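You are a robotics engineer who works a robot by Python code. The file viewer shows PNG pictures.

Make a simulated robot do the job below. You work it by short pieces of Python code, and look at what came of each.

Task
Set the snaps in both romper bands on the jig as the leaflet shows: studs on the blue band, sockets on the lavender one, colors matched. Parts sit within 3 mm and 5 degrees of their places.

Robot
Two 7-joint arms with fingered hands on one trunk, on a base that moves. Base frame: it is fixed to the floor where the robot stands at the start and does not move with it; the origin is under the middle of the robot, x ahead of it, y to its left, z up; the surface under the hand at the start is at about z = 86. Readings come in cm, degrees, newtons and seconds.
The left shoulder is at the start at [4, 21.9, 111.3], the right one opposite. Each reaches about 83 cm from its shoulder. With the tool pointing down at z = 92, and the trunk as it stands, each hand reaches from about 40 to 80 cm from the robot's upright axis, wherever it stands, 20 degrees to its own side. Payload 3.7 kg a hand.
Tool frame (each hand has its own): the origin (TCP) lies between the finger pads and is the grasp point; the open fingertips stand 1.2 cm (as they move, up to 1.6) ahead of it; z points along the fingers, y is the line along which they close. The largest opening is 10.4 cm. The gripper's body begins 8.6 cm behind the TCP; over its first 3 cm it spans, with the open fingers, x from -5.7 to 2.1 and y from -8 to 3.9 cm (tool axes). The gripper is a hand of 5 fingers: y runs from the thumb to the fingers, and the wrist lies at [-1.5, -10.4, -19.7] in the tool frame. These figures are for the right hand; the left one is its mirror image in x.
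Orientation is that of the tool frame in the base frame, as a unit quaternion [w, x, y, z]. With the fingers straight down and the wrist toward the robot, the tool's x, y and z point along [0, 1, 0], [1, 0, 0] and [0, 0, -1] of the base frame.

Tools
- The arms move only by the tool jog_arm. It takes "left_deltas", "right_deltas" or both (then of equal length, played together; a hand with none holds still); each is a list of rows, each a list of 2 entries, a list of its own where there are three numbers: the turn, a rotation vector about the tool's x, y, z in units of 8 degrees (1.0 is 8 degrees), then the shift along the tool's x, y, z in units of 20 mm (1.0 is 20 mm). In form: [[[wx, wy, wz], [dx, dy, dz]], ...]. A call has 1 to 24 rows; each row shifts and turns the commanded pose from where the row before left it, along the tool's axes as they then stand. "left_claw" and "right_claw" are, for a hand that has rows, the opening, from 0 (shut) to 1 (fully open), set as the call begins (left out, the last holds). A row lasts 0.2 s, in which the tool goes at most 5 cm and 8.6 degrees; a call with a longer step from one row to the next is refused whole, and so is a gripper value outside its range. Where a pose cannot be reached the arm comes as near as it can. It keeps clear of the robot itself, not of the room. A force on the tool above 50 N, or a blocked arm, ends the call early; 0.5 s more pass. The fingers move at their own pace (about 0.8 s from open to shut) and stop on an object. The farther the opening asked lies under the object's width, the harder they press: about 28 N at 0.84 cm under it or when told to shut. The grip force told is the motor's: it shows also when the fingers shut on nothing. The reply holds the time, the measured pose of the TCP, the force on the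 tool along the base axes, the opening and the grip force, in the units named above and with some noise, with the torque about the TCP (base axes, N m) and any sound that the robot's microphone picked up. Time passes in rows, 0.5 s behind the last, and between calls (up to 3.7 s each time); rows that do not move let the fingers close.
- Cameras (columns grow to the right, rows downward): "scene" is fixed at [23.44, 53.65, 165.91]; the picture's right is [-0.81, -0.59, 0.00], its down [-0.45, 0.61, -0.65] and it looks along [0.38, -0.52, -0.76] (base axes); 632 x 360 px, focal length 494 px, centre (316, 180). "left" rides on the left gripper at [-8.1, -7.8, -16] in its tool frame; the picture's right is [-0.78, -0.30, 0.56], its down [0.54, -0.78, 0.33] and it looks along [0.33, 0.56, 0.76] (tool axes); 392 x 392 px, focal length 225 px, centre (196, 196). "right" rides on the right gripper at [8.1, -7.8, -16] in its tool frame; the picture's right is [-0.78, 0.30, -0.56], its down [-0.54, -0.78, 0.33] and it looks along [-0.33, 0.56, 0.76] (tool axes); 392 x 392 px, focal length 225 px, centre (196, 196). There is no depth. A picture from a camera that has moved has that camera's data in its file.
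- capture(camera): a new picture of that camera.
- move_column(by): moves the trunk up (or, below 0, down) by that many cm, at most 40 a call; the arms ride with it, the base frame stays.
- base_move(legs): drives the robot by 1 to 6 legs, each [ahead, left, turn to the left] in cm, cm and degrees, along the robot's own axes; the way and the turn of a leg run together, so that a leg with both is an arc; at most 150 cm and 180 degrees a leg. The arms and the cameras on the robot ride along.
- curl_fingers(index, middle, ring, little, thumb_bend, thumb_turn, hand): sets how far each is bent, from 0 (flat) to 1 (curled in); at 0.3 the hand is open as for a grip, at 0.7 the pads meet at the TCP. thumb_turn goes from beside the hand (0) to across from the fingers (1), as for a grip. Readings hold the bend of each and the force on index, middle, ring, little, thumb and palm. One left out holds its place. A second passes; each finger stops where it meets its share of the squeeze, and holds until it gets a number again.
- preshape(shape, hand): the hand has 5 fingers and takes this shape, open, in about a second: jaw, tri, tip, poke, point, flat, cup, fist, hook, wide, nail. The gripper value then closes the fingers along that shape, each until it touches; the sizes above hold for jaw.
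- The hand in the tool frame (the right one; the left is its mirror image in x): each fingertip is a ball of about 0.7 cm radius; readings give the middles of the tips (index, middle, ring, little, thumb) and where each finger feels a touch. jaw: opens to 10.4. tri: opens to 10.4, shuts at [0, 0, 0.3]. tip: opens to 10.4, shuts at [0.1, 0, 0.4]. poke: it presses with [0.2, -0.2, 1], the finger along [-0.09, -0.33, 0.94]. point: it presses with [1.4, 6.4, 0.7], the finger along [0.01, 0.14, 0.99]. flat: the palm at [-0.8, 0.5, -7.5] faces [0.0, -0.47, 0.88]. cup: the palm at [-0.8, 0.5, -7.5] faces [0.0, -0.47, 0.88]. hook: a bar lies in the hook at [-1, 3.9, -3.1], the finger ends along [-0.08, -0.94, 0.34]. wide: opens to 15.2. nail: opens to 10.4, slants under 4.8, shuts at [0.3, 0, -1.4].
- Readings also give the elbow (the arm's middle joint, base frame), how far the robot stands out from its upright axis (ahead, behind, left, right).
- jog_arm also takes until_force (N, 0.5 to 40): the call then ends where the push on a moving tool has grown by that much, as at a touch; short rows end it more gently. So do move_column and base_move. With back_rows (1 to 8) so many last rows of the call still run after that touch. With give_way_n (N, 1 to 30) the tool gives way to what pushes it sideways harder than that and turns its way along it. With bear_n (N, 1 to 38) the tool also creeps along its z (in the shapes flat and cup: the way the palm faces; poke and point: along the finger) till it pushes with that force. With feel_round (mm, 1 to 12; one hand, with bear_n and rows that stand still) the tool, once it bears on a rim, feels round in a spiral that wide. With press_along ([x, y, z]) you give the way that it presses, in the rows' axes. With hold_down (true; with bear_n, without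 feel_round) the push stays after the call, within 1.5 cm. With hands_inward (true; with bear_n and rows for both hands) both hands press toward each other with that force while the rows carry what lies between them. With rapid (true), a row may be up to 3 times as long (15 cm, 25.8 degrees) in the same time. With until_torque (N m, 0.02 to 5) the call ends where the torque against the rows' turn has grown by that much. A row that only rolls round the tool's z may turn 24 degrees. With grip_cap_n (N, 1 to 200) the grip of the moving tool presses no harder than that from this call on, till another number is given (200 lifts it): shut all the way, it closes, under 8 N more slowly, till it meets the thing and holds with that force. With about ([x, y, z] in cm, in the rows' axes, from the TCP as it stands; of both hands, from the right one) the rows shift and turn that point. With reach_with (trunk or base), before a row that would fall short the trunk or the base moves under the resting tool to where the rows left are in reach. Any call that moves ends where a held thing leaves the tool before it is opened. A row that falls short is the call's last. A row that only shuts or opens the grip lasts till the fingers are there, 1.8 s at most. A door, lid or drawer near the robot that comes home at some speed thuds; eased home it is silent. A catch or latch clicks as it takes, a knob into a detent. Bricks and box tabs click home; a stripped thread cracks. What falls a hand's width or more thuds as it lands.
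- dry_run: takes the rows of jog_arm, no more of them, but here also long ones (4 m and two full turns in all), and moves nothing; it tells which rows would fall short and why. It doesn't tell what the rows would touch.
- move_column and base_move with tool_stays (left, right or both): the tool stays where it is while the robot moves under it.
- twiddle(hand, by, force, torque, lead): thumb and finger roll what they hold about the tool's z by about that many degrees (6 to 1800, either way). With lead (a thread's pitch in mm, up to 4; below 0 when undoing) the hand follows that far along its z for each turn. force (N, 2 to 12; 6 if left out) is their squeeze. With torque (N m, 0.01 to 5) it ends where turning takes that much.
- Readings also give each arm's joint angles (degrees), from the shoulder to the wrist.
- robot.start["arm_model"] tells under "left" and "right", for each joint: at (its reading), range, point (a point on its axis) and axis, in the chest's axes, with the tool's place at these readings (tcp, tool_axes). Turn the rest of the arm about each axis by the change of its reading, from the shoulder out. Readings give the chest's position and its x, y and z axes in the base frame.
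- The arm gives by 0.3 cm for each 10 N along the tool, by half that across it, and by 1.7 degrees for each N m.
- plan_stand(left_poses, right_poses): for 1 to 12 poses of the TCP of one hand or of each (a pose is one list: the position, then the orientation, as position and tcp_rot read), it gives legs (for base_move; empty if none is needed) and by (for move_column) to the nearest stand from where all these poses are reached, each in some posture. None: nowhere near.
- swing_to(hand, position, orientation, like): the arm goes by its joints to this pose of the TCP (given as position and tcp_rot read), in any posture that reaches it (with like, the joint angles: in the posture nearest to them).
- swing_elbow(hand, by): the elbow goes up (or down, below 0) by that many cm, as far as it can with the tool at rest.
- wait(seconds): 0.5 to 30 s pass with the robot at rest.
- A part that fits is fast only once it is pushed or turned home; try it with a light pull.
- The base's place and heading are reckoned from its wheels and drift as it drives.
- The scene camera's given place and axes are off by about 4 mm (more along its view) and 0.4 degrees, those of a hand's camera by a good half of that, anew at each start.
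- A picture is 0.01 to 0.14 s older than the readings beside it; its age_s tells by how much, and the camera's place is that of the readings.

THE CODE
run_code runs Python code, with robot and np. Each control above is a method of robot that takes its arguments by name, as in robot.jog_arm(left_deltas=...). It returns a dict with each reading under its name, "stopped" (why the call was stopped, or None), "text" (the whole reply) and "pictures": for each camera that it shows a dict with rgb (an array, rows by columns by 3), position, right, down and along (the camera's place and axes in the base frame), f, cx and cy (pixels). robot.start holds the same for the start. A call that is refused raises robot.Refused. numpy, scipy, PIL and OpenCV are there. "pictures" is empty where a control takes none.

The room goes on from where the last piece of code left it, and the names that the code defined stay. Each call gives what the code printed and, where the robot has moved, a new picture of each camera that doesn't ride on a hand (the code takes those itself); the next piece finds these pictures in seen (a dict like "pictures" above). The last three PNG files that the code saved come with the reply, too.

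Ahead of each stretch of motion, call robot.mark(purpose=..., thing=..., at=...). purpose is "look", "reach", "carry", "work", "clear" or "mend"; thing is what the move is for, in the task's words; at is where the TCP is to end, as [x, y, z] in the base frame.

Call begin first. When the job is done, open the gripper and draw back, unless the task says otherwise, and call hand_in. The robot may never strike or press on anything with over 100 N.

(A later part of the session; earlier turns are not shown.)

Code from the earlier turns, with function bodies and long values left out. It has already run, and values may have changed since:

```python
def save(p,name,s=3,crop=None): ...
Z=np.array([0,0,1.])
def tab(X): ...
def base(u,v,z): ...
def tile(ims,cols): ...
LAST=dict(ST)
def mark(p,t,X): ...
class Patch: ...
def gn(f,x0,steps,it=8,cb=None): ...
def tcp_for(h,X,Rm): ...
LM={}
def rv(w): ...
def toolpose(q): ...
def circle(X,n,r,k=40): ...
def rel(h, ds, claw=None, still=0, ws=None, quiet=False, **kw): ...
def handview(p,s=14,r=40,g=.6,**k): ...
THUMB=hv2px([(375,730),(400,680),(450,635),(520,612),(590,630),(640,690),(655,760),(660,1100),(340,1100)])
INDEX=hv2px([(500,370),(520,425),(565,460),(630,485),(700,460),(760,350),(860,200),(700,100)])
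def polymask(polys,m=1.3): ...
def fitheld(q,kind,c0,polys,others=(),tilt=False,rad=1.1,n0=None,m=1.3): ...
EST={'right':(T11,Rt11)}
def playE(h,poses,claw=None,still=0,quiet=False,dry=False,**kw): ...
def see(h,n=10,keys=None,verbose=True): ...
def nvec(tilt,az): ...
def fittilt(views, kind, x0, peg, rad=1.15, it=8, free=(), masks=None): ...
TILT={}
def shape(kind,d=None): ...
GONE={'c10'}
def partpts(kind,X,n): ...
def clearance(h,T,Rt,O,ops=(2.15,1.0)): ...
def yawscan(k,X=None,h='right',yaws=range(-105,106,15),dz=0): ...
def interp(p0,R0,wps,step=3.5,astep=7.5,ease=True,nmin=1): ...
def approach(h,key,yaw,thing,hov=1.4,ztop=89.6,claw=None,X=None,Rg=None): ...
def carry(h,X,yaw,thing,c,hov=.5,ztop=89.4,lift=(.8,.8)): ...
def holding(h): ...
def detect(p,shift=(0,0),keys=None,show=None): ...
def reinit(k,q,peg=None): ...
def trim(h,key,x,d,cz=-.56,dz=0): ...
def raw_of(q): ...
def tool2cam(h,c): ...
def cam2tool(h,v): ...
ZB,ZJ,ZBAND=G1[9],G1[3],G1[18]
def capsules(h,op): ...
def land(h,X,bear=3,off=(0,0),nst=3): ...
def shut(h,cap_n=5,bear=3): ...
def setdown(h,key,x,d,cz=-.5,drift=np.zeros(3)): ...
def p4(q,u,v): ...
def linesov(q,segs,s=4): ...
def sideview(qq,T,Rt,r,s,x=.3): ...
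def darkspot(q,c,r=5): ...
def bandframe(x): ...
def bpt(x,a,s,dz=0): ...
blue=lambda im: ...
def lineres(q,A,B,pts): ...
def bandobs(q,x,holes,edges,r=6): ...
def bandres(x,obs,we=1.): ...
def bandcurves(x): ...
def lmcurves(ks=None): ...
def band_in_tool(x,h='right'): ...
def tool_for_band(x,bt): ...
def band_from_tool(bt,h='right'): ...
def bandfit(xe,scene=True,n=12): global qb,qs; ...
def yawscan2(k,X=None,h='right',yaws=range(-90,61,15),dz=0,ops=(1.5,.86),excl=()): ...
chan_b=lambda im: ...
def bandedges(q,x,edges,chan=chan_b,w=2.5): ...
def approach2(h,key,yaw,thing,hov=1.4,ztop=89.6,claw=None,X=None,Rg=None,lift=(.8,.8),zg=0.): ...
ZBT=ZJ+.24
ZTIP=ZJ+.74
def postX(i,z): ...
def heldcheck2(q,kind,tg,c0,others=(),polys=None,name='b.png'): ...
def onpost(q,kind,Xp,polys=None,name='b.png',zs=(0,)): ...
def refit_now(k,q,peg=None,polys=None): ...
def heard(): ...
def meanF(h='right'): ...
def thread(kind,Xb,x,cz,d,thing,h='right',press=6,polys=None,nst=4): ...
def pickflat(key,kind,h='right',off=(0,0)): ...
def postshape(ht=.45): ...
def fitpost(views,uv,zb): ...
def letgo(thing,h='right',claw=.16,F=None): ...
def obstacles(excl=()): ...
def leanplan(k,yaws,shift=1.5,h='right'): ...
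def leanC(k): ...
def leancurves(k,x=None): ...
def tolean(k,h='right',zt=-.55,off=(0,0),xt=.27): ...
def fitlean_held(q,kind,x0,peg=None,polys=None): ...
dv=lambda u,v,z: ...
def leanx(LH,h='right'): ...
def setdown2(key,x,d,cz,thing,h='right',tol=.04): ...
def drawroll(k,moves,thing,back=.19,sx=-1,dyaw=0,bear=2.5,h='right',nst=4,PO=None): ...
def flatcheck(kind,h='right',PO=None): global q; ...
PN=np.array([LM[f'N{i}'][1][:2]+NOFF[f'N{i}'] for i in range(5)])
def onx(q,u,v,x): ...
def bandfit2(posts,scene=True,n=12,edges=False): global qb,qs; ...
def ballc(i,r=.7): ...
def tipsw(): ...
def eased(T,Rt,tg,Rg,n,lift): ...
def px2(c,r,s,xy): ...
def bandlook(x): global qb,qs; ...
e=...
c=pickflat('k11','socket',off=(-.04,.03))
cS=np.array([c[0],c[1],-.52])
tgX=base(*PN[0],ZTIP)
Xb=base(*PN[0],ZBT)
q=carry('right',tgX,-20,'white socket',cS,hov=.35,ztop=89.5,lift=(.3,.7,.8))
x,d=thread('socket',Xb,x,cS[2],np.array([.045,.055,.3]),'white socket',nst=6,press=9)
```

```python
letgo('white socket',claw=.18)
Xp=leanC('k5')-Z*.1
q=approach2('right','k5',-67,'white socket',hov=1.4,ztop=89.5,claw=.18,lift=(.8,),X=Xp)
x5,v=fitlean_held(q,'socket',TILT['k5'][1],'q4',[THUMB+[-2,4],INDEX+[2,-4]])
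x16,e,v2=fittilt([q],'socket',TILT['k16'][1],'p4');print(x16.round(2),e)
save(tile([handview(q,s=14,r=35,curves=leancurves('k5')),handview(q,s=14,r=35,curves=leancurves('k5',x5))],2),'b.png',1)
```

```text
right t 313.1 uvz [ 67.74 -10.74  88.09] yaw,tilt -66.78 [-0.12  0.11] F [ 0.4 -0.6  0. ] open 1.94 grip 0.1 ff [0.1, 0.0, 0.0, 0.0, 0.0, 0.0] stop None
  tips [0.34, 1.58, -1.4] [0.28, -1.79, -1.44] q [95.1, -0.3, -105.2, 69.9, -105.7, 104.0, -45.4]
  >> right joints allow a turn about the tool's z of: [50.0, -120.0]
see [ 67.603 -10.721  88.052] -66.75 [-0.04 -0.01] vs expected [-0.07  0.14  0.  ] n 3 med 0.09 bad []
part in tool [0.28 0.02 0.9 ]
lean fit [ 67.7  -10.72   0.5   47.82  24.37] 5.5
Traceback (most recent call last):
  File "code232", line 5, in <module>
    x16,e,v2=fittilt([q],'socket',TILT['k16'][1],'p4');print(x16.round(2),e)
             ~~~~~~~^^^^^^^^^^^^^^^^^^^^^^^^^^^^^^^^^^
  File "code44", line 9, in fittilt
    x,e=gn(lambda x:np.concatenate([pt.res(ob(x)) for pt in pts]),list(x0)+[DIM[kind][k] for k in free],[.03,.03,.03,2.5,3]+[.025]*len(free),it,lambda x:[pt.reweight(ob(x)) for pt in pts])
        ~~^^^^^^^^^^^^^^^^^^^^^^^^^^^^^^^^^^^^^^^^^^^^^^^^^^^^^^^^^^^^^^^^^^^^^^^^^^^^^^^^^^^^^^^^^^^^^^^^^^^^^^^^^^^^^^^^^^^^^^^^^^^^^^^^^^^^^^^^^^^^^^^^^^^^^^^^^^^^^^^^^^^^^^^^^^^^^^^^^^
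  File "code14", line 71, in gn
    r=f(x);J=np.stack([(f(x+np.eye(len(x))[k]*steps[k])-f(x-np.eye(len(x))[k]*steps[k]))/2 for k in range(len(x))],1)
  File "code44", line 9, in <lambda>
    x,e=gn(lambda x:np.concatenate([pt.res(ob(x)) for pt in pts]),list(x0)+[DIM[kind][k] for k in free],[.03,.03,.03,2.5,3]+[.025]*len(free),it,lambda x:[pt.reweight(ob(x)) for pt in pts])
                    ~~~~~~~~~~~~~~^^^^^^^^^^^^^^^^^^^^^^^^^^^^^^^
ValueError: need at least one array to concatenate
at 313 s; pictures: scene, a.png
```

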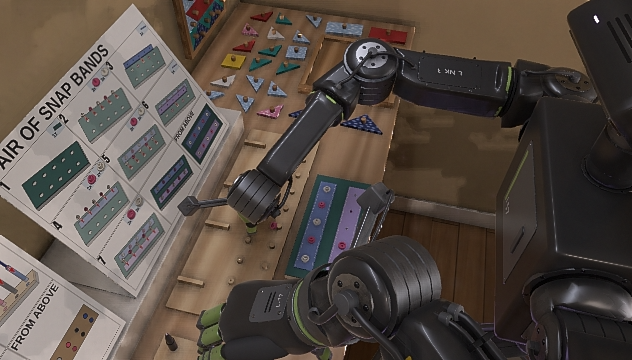

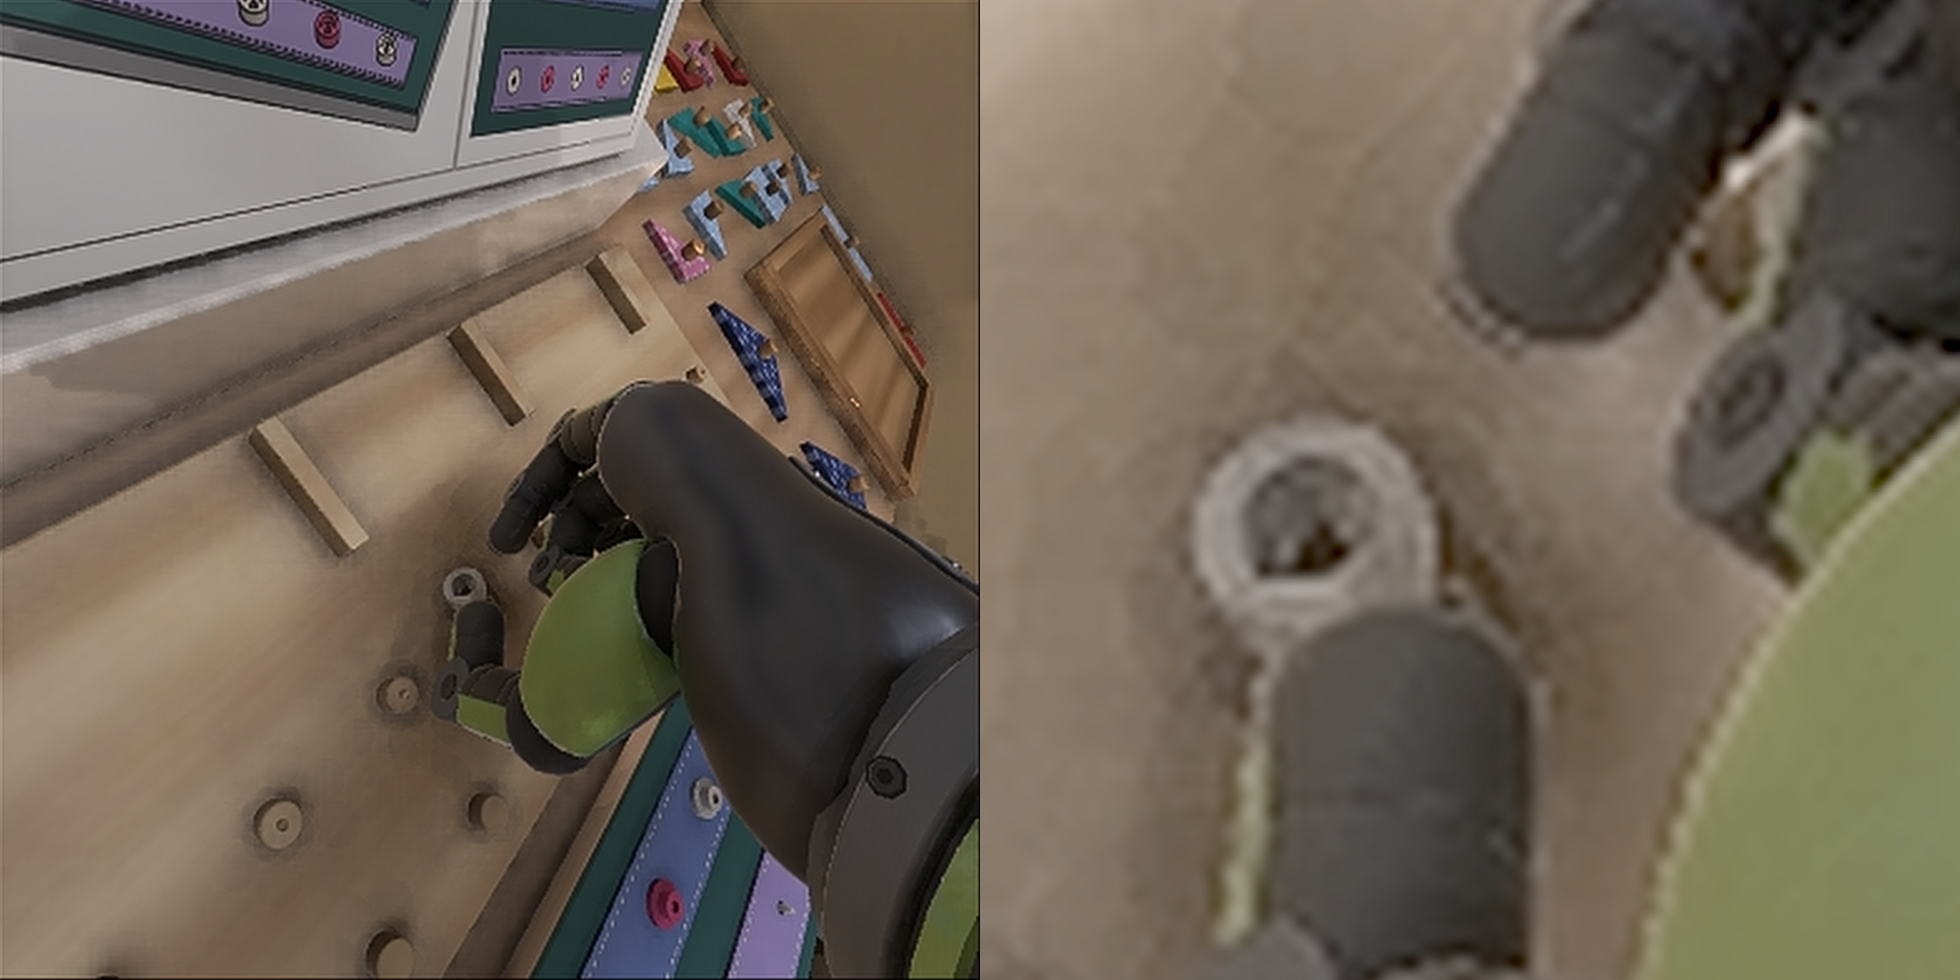

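```python
TILT['k5'][1]=np.array([67.69,-10.715,.49,47.3,23.6])
q,c=tolean('k5',zt=-.5,xt=.3,off=(0,-.03))
x5,v=fitlean_held(q,'socket',TILT['k5'][1],'q4',[THUMB+[-2,4],INDEX+[2,-4]])
```

```text
right t 314.4 uvz [ 67.72 -10.83  86.73] yaw,tilt -66.78 [-0.12  0.11] F [ 0.6 -0.2 -0.5] open 1.94 grip 0.0 ff [0.0, 0.1, 0.0, 0.0, 0.0, 0.0] stop None
  tips [0.34, 1.58, -1.4] [0.28, -1.79, -1.44] q [93.8, -0.4, -106.0, 69.6, -106.5, 102.9, -44.8]
  >> right joints allow a turn about the tool's z of: [50.0, -120.0]
see [ 67.631 -10.792  86.7  ] -66.74 [-0.16  0.09] vs expected [-0.    0.04  0.01] n 2 med 0.03 bad []
part in tool [ 0.29 -0.05 -0.49]
lean fit [ 67.74 -10.64   0.62  46.6   24.06] 5.8
at 314 s; pictures: scene, b.png
```

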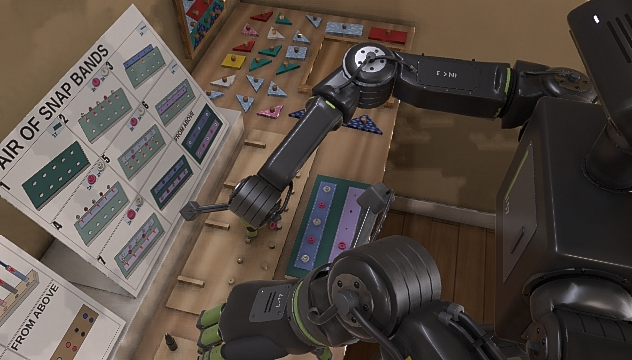

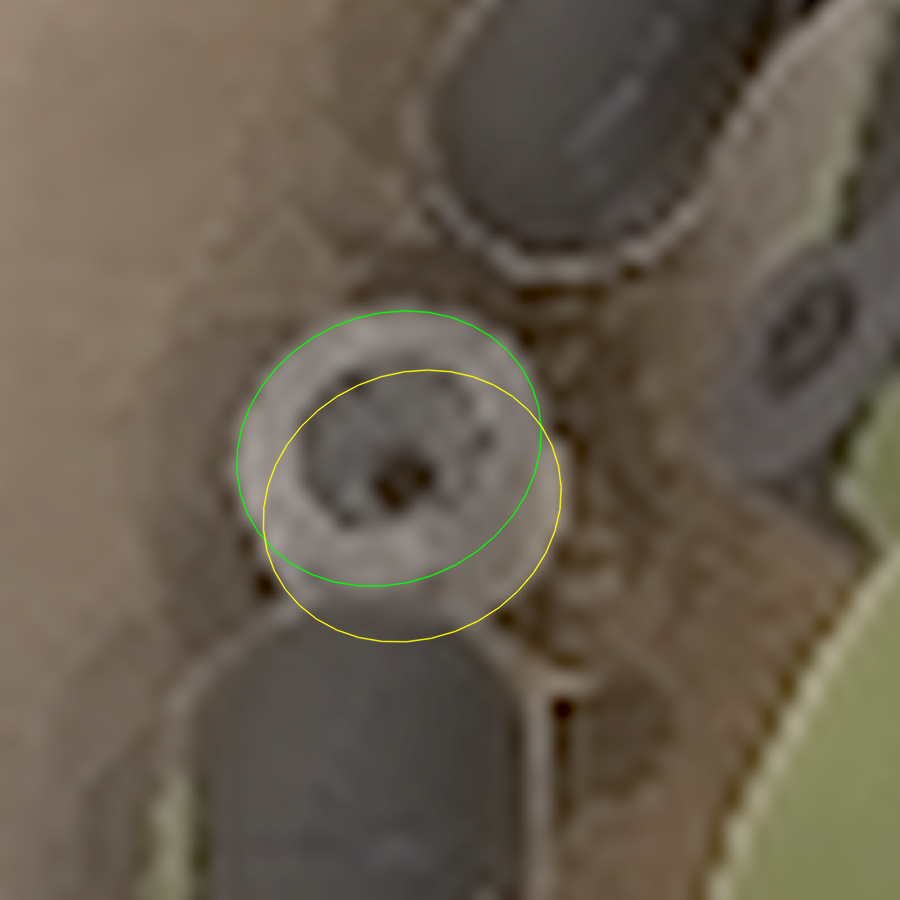

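```python
rel('right',[],still=5,claw=0,grip_cap_n=3.5)
q=see('right');x5,v=fitlean_held(q,'socket',TILT['k5'][1],'q4')
T,Rt=EST['right'];print('C in tool',(Rt.T@(leanC('k5')-T)).round(2))
save(tile([handview(q,s=18,r=25),handview(q,s=18,r=25,curves=leancurves('k5'))],2),'b.png',1)
```

```text
right t 316.1 uvz [ 67.74 -10.87  86.76] yaw,tilt -66.78 [-0.12  0.11] F [-0.5 -0.7  0.8] open 0.93 grip 3.9 ff [2.8, 0.0, 0.0, 0.0, 2.6, 0.0] stop None
  tips [0.38, 1.1, -1.4] [0.21, -1.4, -1.54] q [93.8, -0.4, -106.0, 69.6, -106.5, 102.9, -44.9]
  >> right_touch: [[0.13, 0.45, -1.06], -, -, -, [0.07, -0.78, -0.98]]
  >> right joints allow a turn about the tool's z of: [50.0, -120.0]
see [ 67.661 -10.829  86.734] -66.72 [-0.16  0.11] vs expected [ 0.03 -0.04  0.03] n 2 med 0.13 bad []
lean fit [ 67.72 -10.71   0.47  46.74  21.66] 5.5
C in tool [ 0.27 -0.1  -0.55]
at 316 s; pictures: scene, b.png
```

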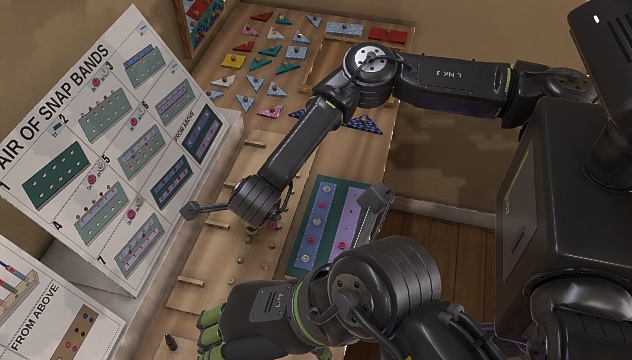

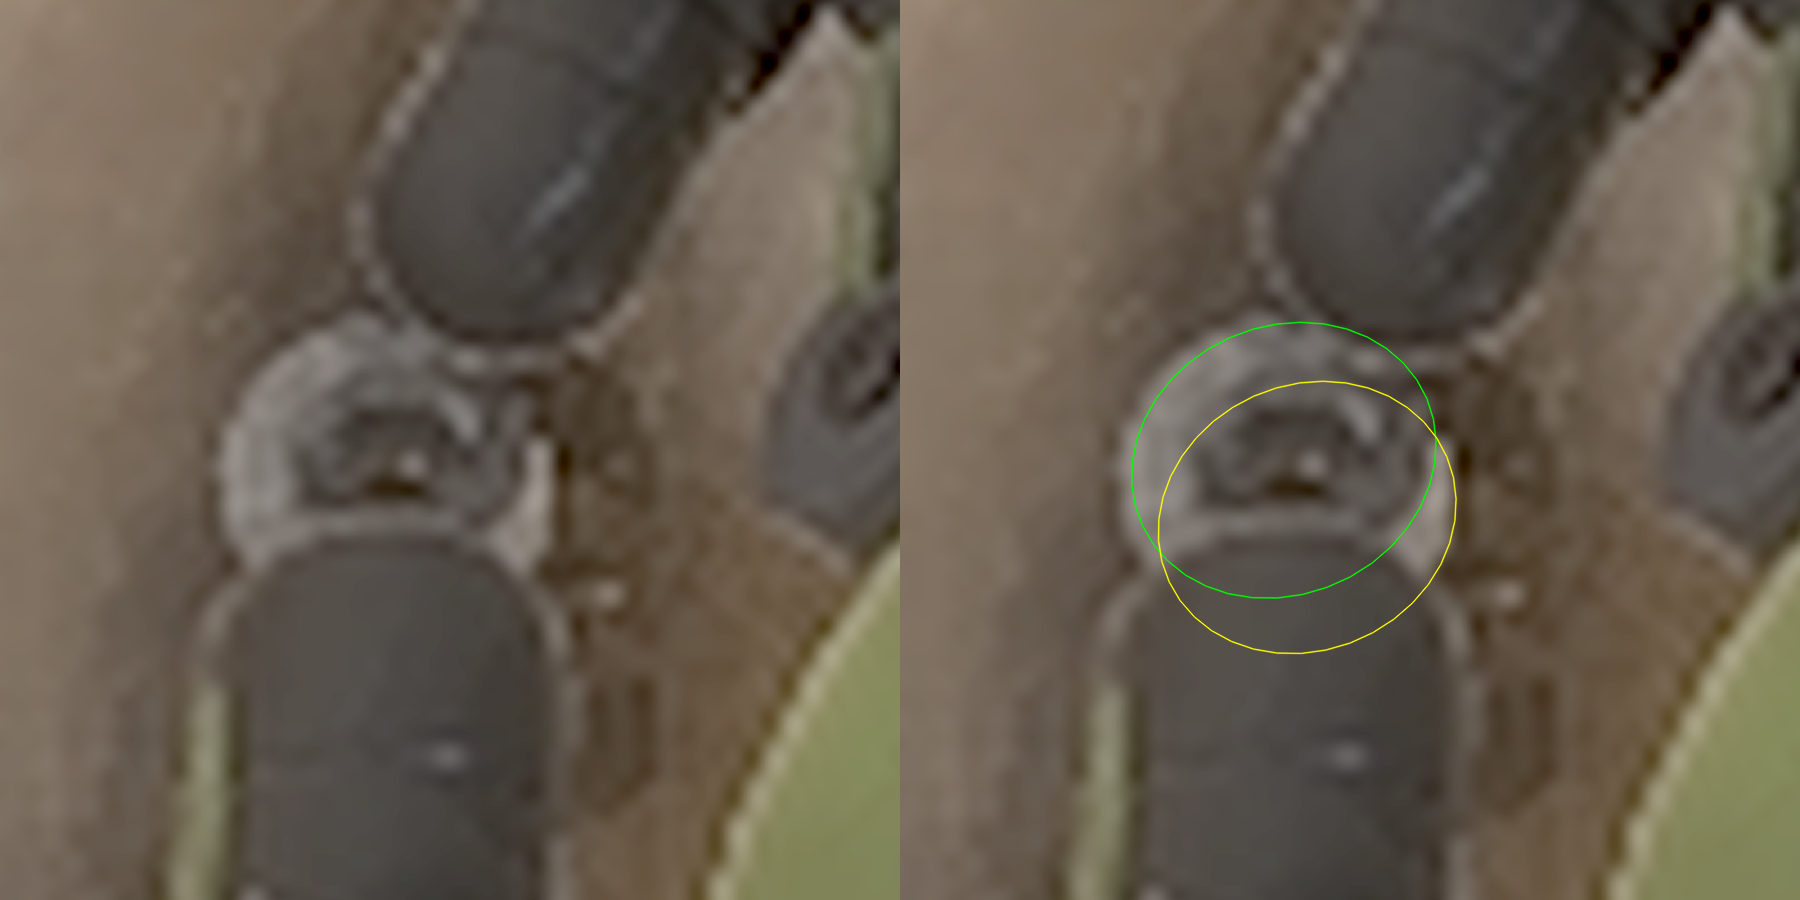

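```python
def drawroll2(k,D,dyaw,thing,back=.45,sx=-1,bear=2.5,nst=4,lift=.06,side=0):
    h='right';T,Rt=EST[h];c0=np.array([.3,-.13,-.55]);X0=T+Rt@c0;poses=[]
    az=np.radians(TILT[k][1][4]);a=np.array([np.cos(az),np.sin(az)]);b=np.array([-a[1],a[0]])
    for f,g in ((.2,.05),(.55,.4),(.85,.8),(1,1)):
        R_=rv([0,0,dyaw*g])@Rt;w=a*D*f+b*side*g;poses.append((X0+dv(w[0],w[1],lift)-R_@c0,R_))
    mark('carry',thing,poses[-1][0]+R_@np.array([sx*back,0,.5]))
    playE(h,poses)
    if LAST['stopped']: return None
    rel(h,[(sx*back*f,0,z) for f,z in((.3,.06),(.28,.06),(.24,.07),(.18,.08))],still=nst,bear_n=bear)
    return flatcheck('socket',h)
c=drawroll2('k5',.9,14,'white socket')
```

```text
right t 317.2 uvz [ 68.73 -10.52  86.75] yaw,tilt -53.03 [-0.42 -0.29] F [0.3 0.1 2. ] open 0.92 grip 4.0 ff [2.6, 0.0, 0.0, 0.1, 2.6, 0.1] stop None
  tips [0.38, 1.1, -1.4] [0.21, -1.4, -1.54] q [95.3, 2.1, -107.4, 74.4, -110.2, 96.5, -54.7]
  >> right_touch: [[0.11, 0.56, -0.98], -, -, -, [-0.05, -0.79, -0.88]]
  >> right joints allow a turn about the tool's z of: [60.0, -100.0]
right t 319.0 uvz [ 68.21 -10.86  86.71] yaw,tilt -53.13 [-0.33 -0.16] F [-0.2 -0.3  2.9] open 0.94 grip 3.7 ff [2.9, 0.0, 0.0, 0.0, 3.6, 0.0] stop None
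  tips [0.38, 1.1, -1.4] [0.3, -1.3, -1.65] q [95.2, 2.8, -107.5, 76.0, -110.3, 96.7, -53.6]
  >> right_touch: [[0.23, 0.55, -0.94], -, -, -, [0.07, -0.77, -1.08]]
  >> right joints allow a turn about the tool's z of: [60.0, -100.0]
see [ 68.199 -10.772  86.609] -53.16 [-0.34 -0.12] vs expected [-0.35 -0.26 -0.19] n 3 med 0.05 bad []
board in tool -0.004
[ 0.325 -0.139] 5.7 [ 0.266 -0.174  0.092  0.122] 5.7
at 319 s; pictures: scene, b.png
```

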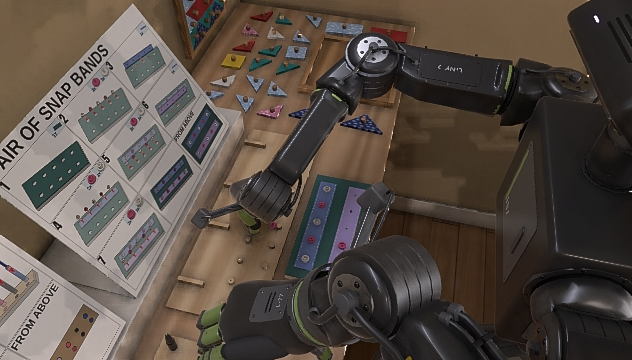

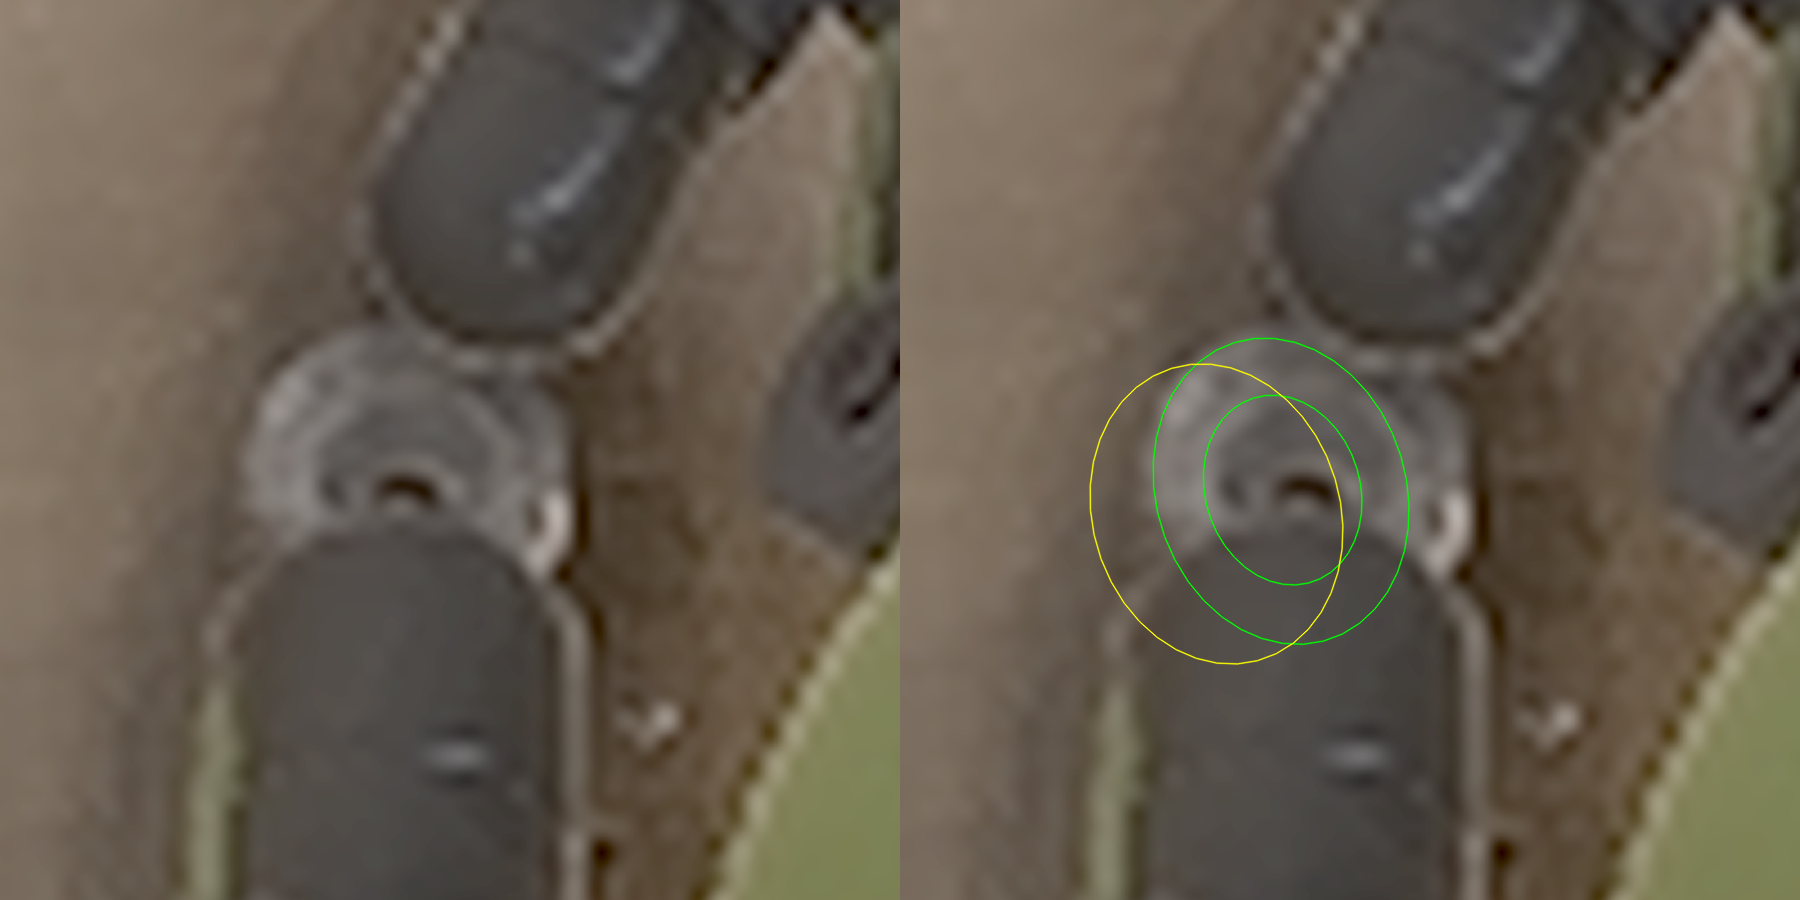

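```python
T,Rt=EST['right']
def fitlean_board(q,uv,tilt,az,polys=None):
    # socket with its low edge on the board
    X0=base(*uv,ZB+.5);pt=Patch(q,X0,1.15,polymask(polys or [THUMB,INDEX]))
    ob=lambda x:[(base(x[0],x[1],ZB+.71*abs(np.sin(np.radians(x[2])))),nvec(x[2],x[3]),shape('socket'))]
    x,e=gn(lambda x:pt.res(ob(x)),[*uv,tilt,az],[.03,.03,2.5,3],9,lambda x:pt.reweight(ob(x),10))
    return np.array([x[0],x[1],.71*np.sin(np.radians(x[2])),x[2],x[3]]),e
for t0 in(25,38):
    uv=tab(T+Rt@np.array([.1,-.1,0]))[:2];xs,e=fitlean_board(q,uv,t0,37);print(xs.round(2),round(e,2))
n=nvec(xs[3],xs[4]);Cb=base(xs[0],xs[1],ZB+xs[2]);print('C tool',Rt.T@(Cb+n*.275-T))
a=np.array([np.cos(np.radians(xs[4])),np.sin(np.radians(xs[4]))]);edge=xs[:2]+a*.71*np.cos(np.radians(xs[3]));flat=edge-.71*a
print('flat centre',flat,'to peg',np.linalg.norm(flat-LM['q4'][1][:2]),'in tool',Rt.T@(base(*flat,ZB)-T))
save(tile([handview(q,s=18,r=25),handview(q,s=18,r=25,curves=leancurves('k5',xs))],2),'b.png',1)
```

```text
[ 68.22 -10.66   0.42  36.7   42.02] 4.61
[ 68.21 -10.63   0.44  38.38  37.32] 4.57
C tool [ 0.2604312  -0.10501474 -0.66150189]
flat centre [ 68.09065776 -10.72669028] to peg 1.1819830789806558 in tool [-0.05985818 -0.1010562  -0.00318302]
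at 319 s; pictures: b.png
```

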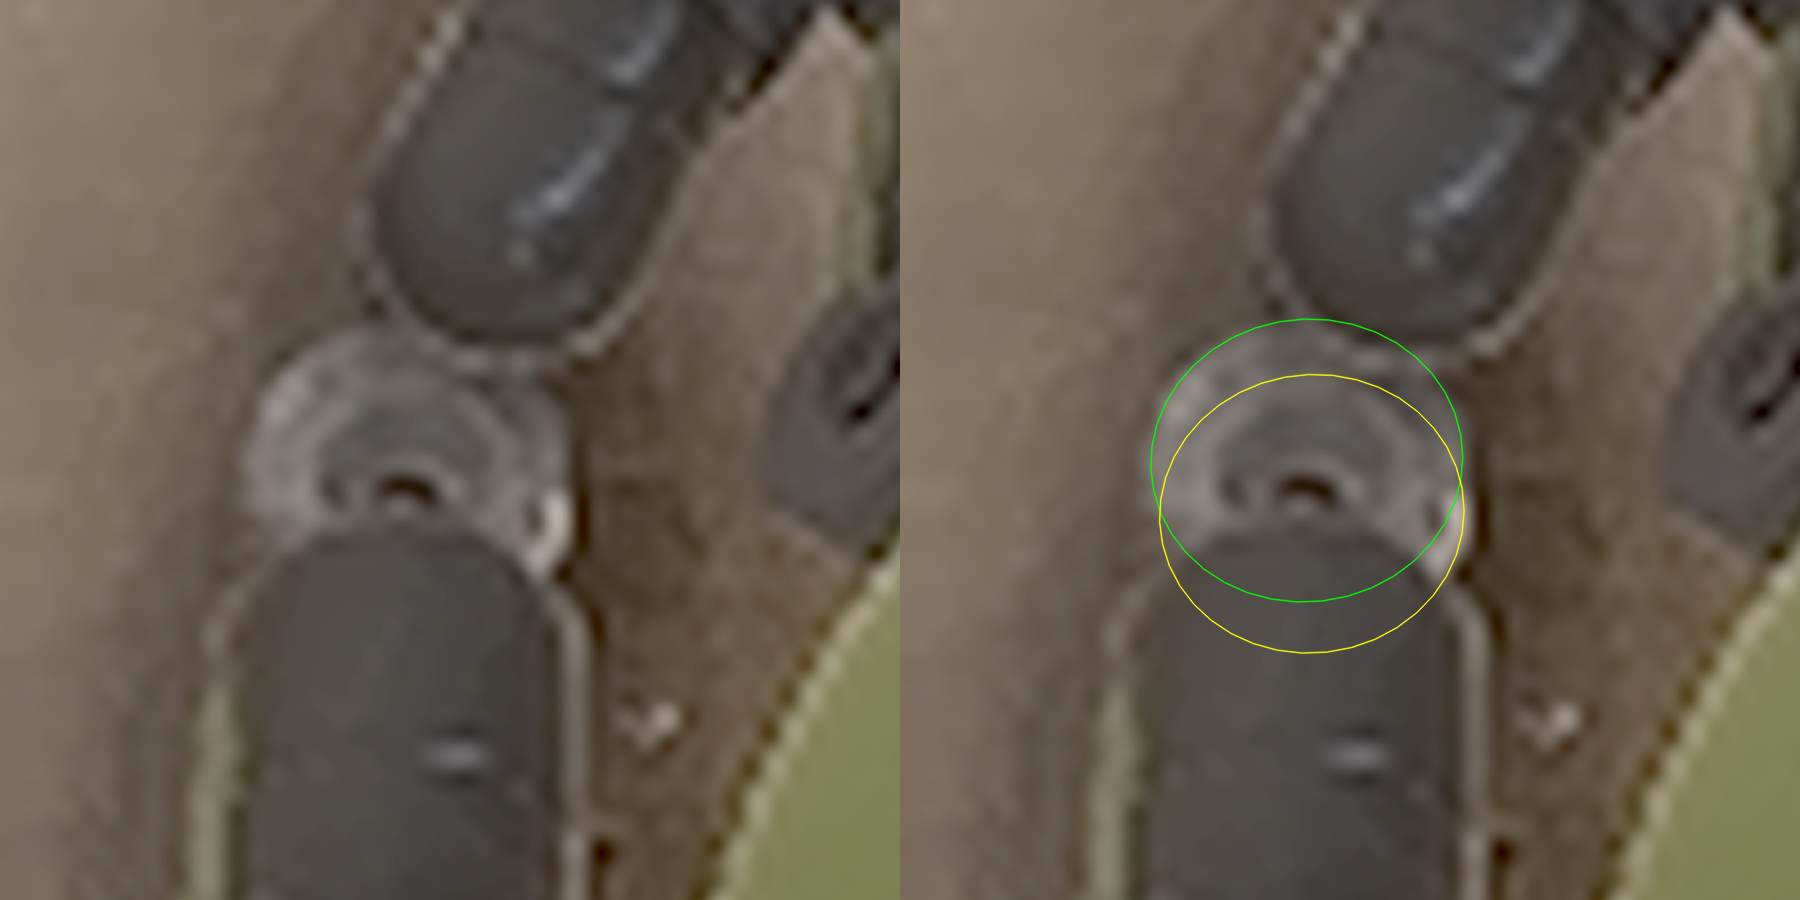

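```python
T,Rt=EST['right'];mark('carry','white socket',T+Rt@np.array([.5,0,0]))
rel('right',[(.2,0,-.08),(.3,0,0)],quiet=True)
rel('right',[(0,0,0),(0,0,0),(-.15,0,.03),(-.18,0,.05)],claw=.17,still=1)
EST['right']=(T+Rt@np.array([.17,0,0]),Rt)
q=see('right');T,Rt=EST['right']
def findflat(q,c0=(.3,-.1),polys=None):
    T,Rt=toolpose(q);cz=T[2]-ZB;PO=polys or [THUMB+[-2,4],INDEX+[2,-4]]
    x1,e1,v1=fitheld(q,'socket',(*c0,cz),PO);x2,e2,v2=fitheld(q,'socket',(*x1,cz),PO,tilt=True);print('flat fit',x1.round(3),round(cz,2),round(e1,1),x2.round(3),round(e2,1))
    C=T+Rt@np.array([*x1,cz]);cs=[(circle(C+Z*.55,Z,.71),(0,255,0)),(circle(C+Z*.55,Z,.44),(0,255,0)),(circle(C,Z,.71),(255,255,0))]
    save(tile([handview(q,s=15,r=30),handview(q,s=15,r=30,curves=cs)],2),'b.png',1);return C
Xf=findflat(q);print(tab(Xf))
```

```text
right t 321.5 uvz [ 68.51 -10.68  86.59] yaw,tilt -53.03 [-0.44 -0.17] F [-0.2  1.2 -0.5] open 1.79 grip 0.1 ff [0.0, 0.0, 0.1, 0.0, 0.0, 0.1] stop None
  tips [0.34, 1.67, -1.4] [0.24, -1.68, -1.49] q [95.1, 2.5, -107.6, 75.3, -110.4, 96.5, -54.0]
  >> right joints allow a turn about the tool's z of: [60.0, -100.0]
see [ 68.401 -10.692  86.547] -53.2 [-0.32 -0.13] vs expected [ 0.07 -0.02 -0.06] n 2 med 0.02 bad []
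flat fit [ 0.174 -0.143] -0.07 5.1 [ 0.103 -0.054 -0.046 -0.082] 4.8
[ 68.45413739 -10.47351838  86.61184404]
at 322 s; pictures: scene, b.png
```

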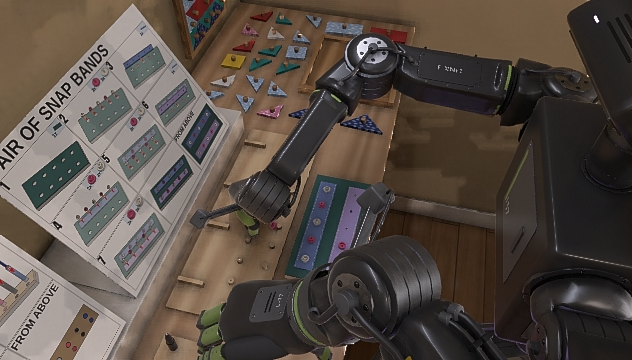

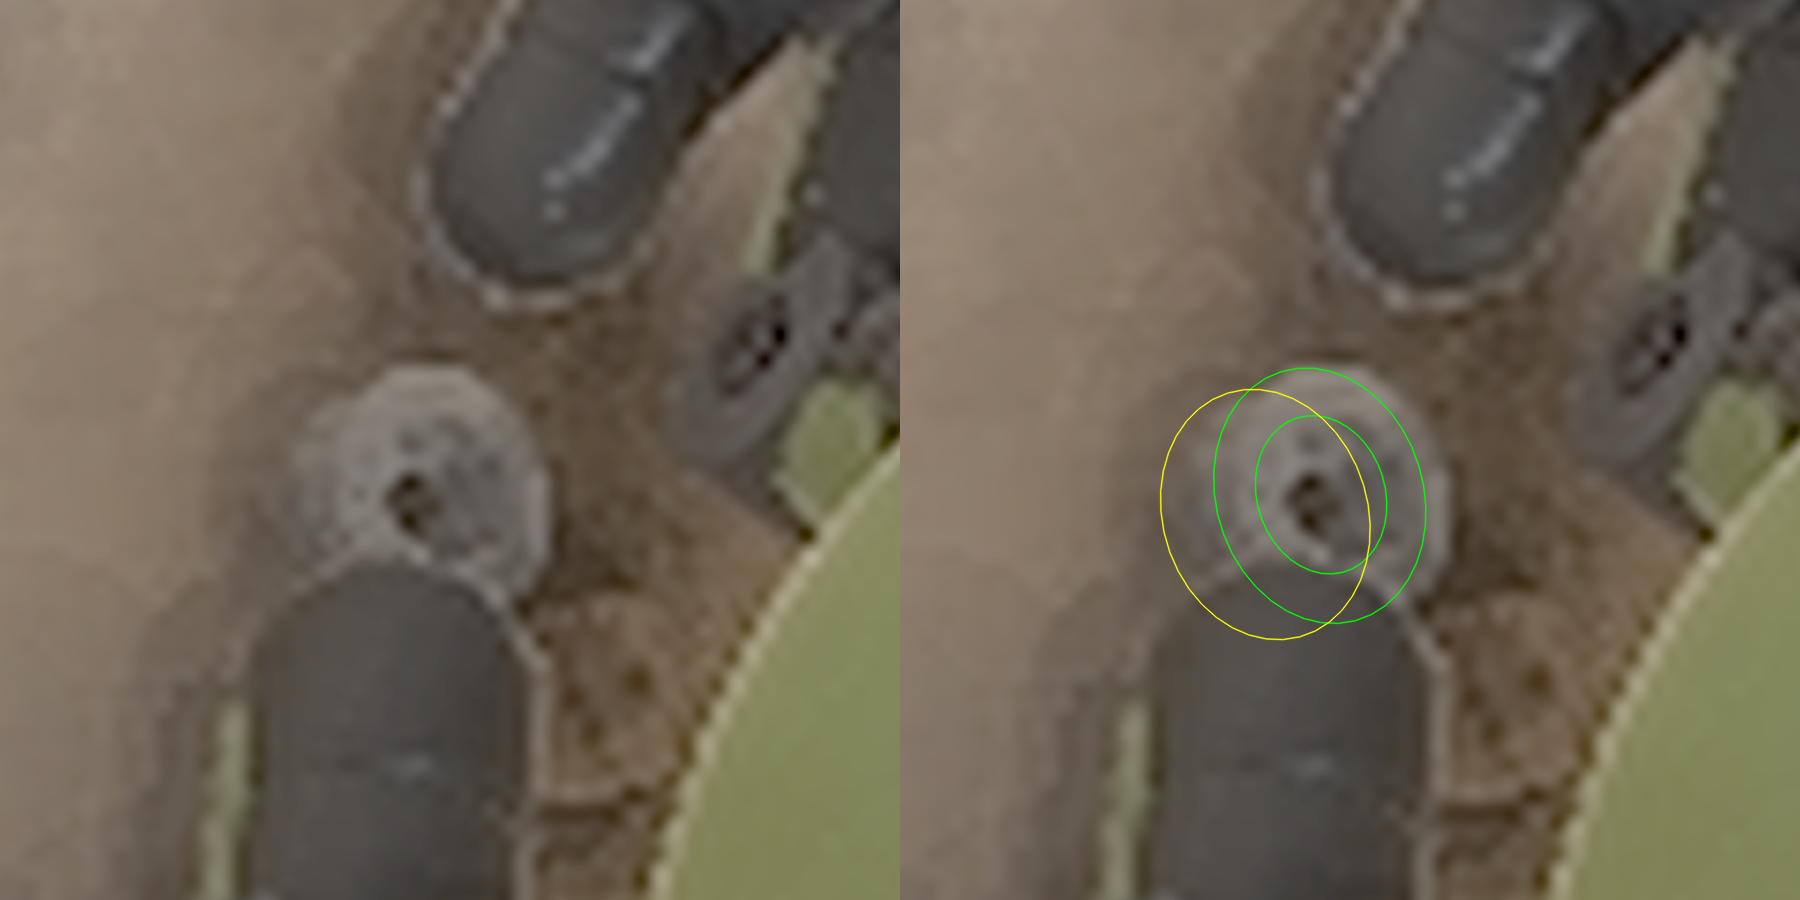

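```python
def findflat(q,starts=((.3,-.1),(.05,-.05),(-.2,-.1),(.55,-.1)),polys=None):
    T,Rt=toolpose(q);cz=T[2]-ZB;PO=polys or [THUMB+[-2,4],INDEX+[2,-4]];R_=[]
    for c0 in starts:
        x1,e1,v1=fitheld(q,'socket',(*c0,cz),PO);x1,e1,v1=fitheld(q,'socket',(*x1,cz),PO);R_.append((e1,x1))
    print([(round(e,2),x.round(2).tolist()) for e,x in R_]);e1,x1=min(R_,key=lambda a:a[0])
    x2,e2,v2=fitheld(q,'socket',(*x1,cz),PO,tilt=True);print('flat fit',x1.round(3),round(cz,2),round(e1,1),x2.round(3),round(e2,1))
    C=T+Rt@np.array([*x1,cz]);cs=[(circle(C+Z*.55,Z,.71),(0,255,0)),(circle(C+Z*.55,Z,.44),(0,255,0)),(circle(C,Z,.71),(255,255,0))]
    save(tile([handview(q,s=15,r=30),handview(q,s=15,r=30,curves=cs)],2),'b.png',1);return C
Xf=findflat(q);print(tab(Xf))
LM['k5']=['socket',np.array([*tab(Xf)[:2],ZB])];TILT5=TILT.pop('k5');yawscan2('k5',ops=(1.8,1.0),yaws=(-58,-53,-48))
```

```text
[(np.float64(4.35), [0.04, -0.06]), (np.float64(4.39), [0.03, -0.05]), (np.float64(5.51), [-0.24, 0.02]), (np.float64(5.46), [0.51, -0.2])]
flat fit [ 0.039 -0.057] -0.07 4.4 [ 0.028 -0.058  0.017  0.01 ] 4.4
[ 68.39775865 -10.62353449  86.61249599]
k5   -58:0.11(q3) -53:0.31 -48:0.22
at 322 s; pictures: b.png
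```

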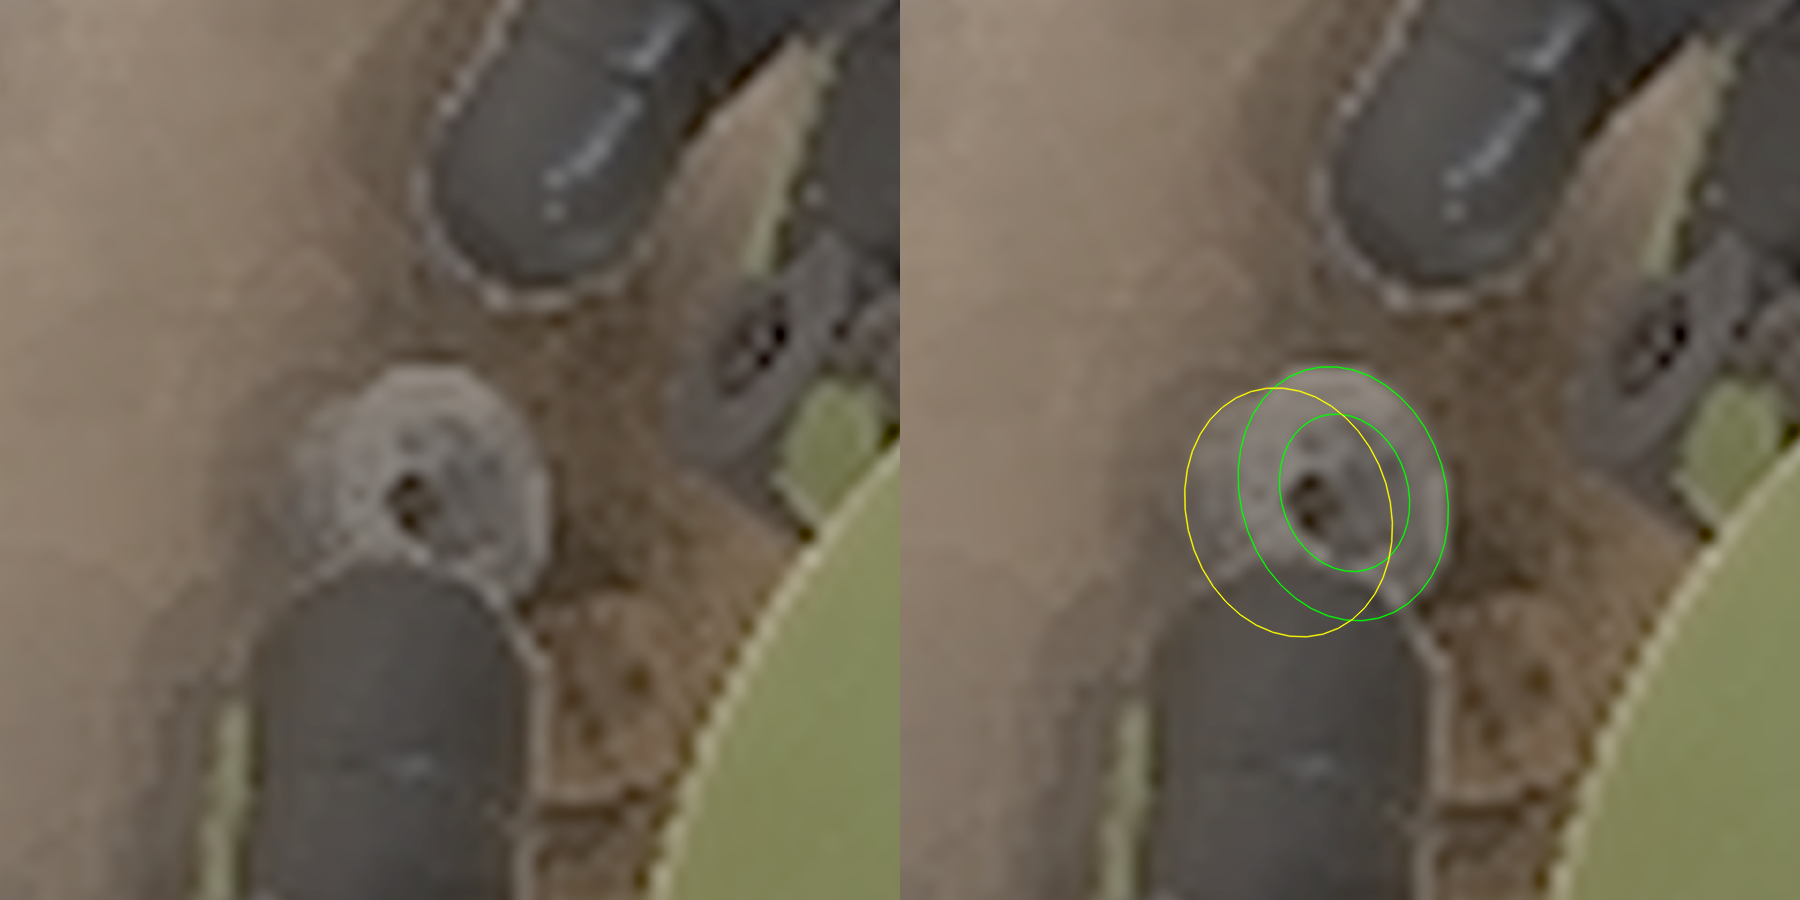

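```python
mark('reach','white socket',tcp_for('right',Xf,EST['right'][1]))
c=pickflat('k5','socket',off=(-.02,-.02));print(c)
```

```text
right t 322.7 uvz [ 68.34 -10.96  85.99] yaw,tilt -53.19 [-0.18 -0.37] F [-0.4 -1.1  3.6] open 1.85 grip 0.1 ff [3.5, 0.0, 0.1, 0.0, 0.1, 0.1] stop None
  tips [0.31, 1.56, -1.43] [0.24, -1.68, -1.49] q [94.7, 2.9, -107.9, 76.0, -110.8, 96.3, -53.3]
  >> right_touch: [[0.59, 1.61, -0.67], -, -, -, -]
  >> right joints allow a turn about the tool's z of: [60.0, -100.0]
see [ 68.195 -10.972  86.053] -53.3 [-0.22 -0.31] vs expected [-0.04 -0.08 -0.06] n 3 med 0.14 bad []
part in tool [ 0.37 -0.16 -0.56]
right t 324.4 uvz [ 68.33 -10.9   86.  ] yaw,tilt -53.19 [-0.31 -0.27] F [-0.2 -1.   3.2] open 1.04 grip 5.0 ff [5.3, 0.0, 0.0, 0.0, 3.4, 0.0] stop None
  tips [0.46, 1.07, -1.42] [0.28, -1.29, -1.6] q [94.7, 2.8, -107.9, 75.9, -110.7, 96.3, -53.3]
  >> right_touch: [[0.37, 0.87, -1.07], -, -, -, [0.21, -0.73, -1.18]]
  >> right joints allow a turn about the tool's z of: [60.0, -100.0]
see [ 68.18  -10.925  86.056] -53.28 [-0.27 -0.29] vs expected [-0.02  0.05  0.  ] n 3 med 0.06 bad []
holding True [ 0.37 -0.05] -0.556 4.3
[ 0.36955618 -0.05040837 -0.5363212 ]
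at 324 s; pictures: scene, a.png, c.png
```

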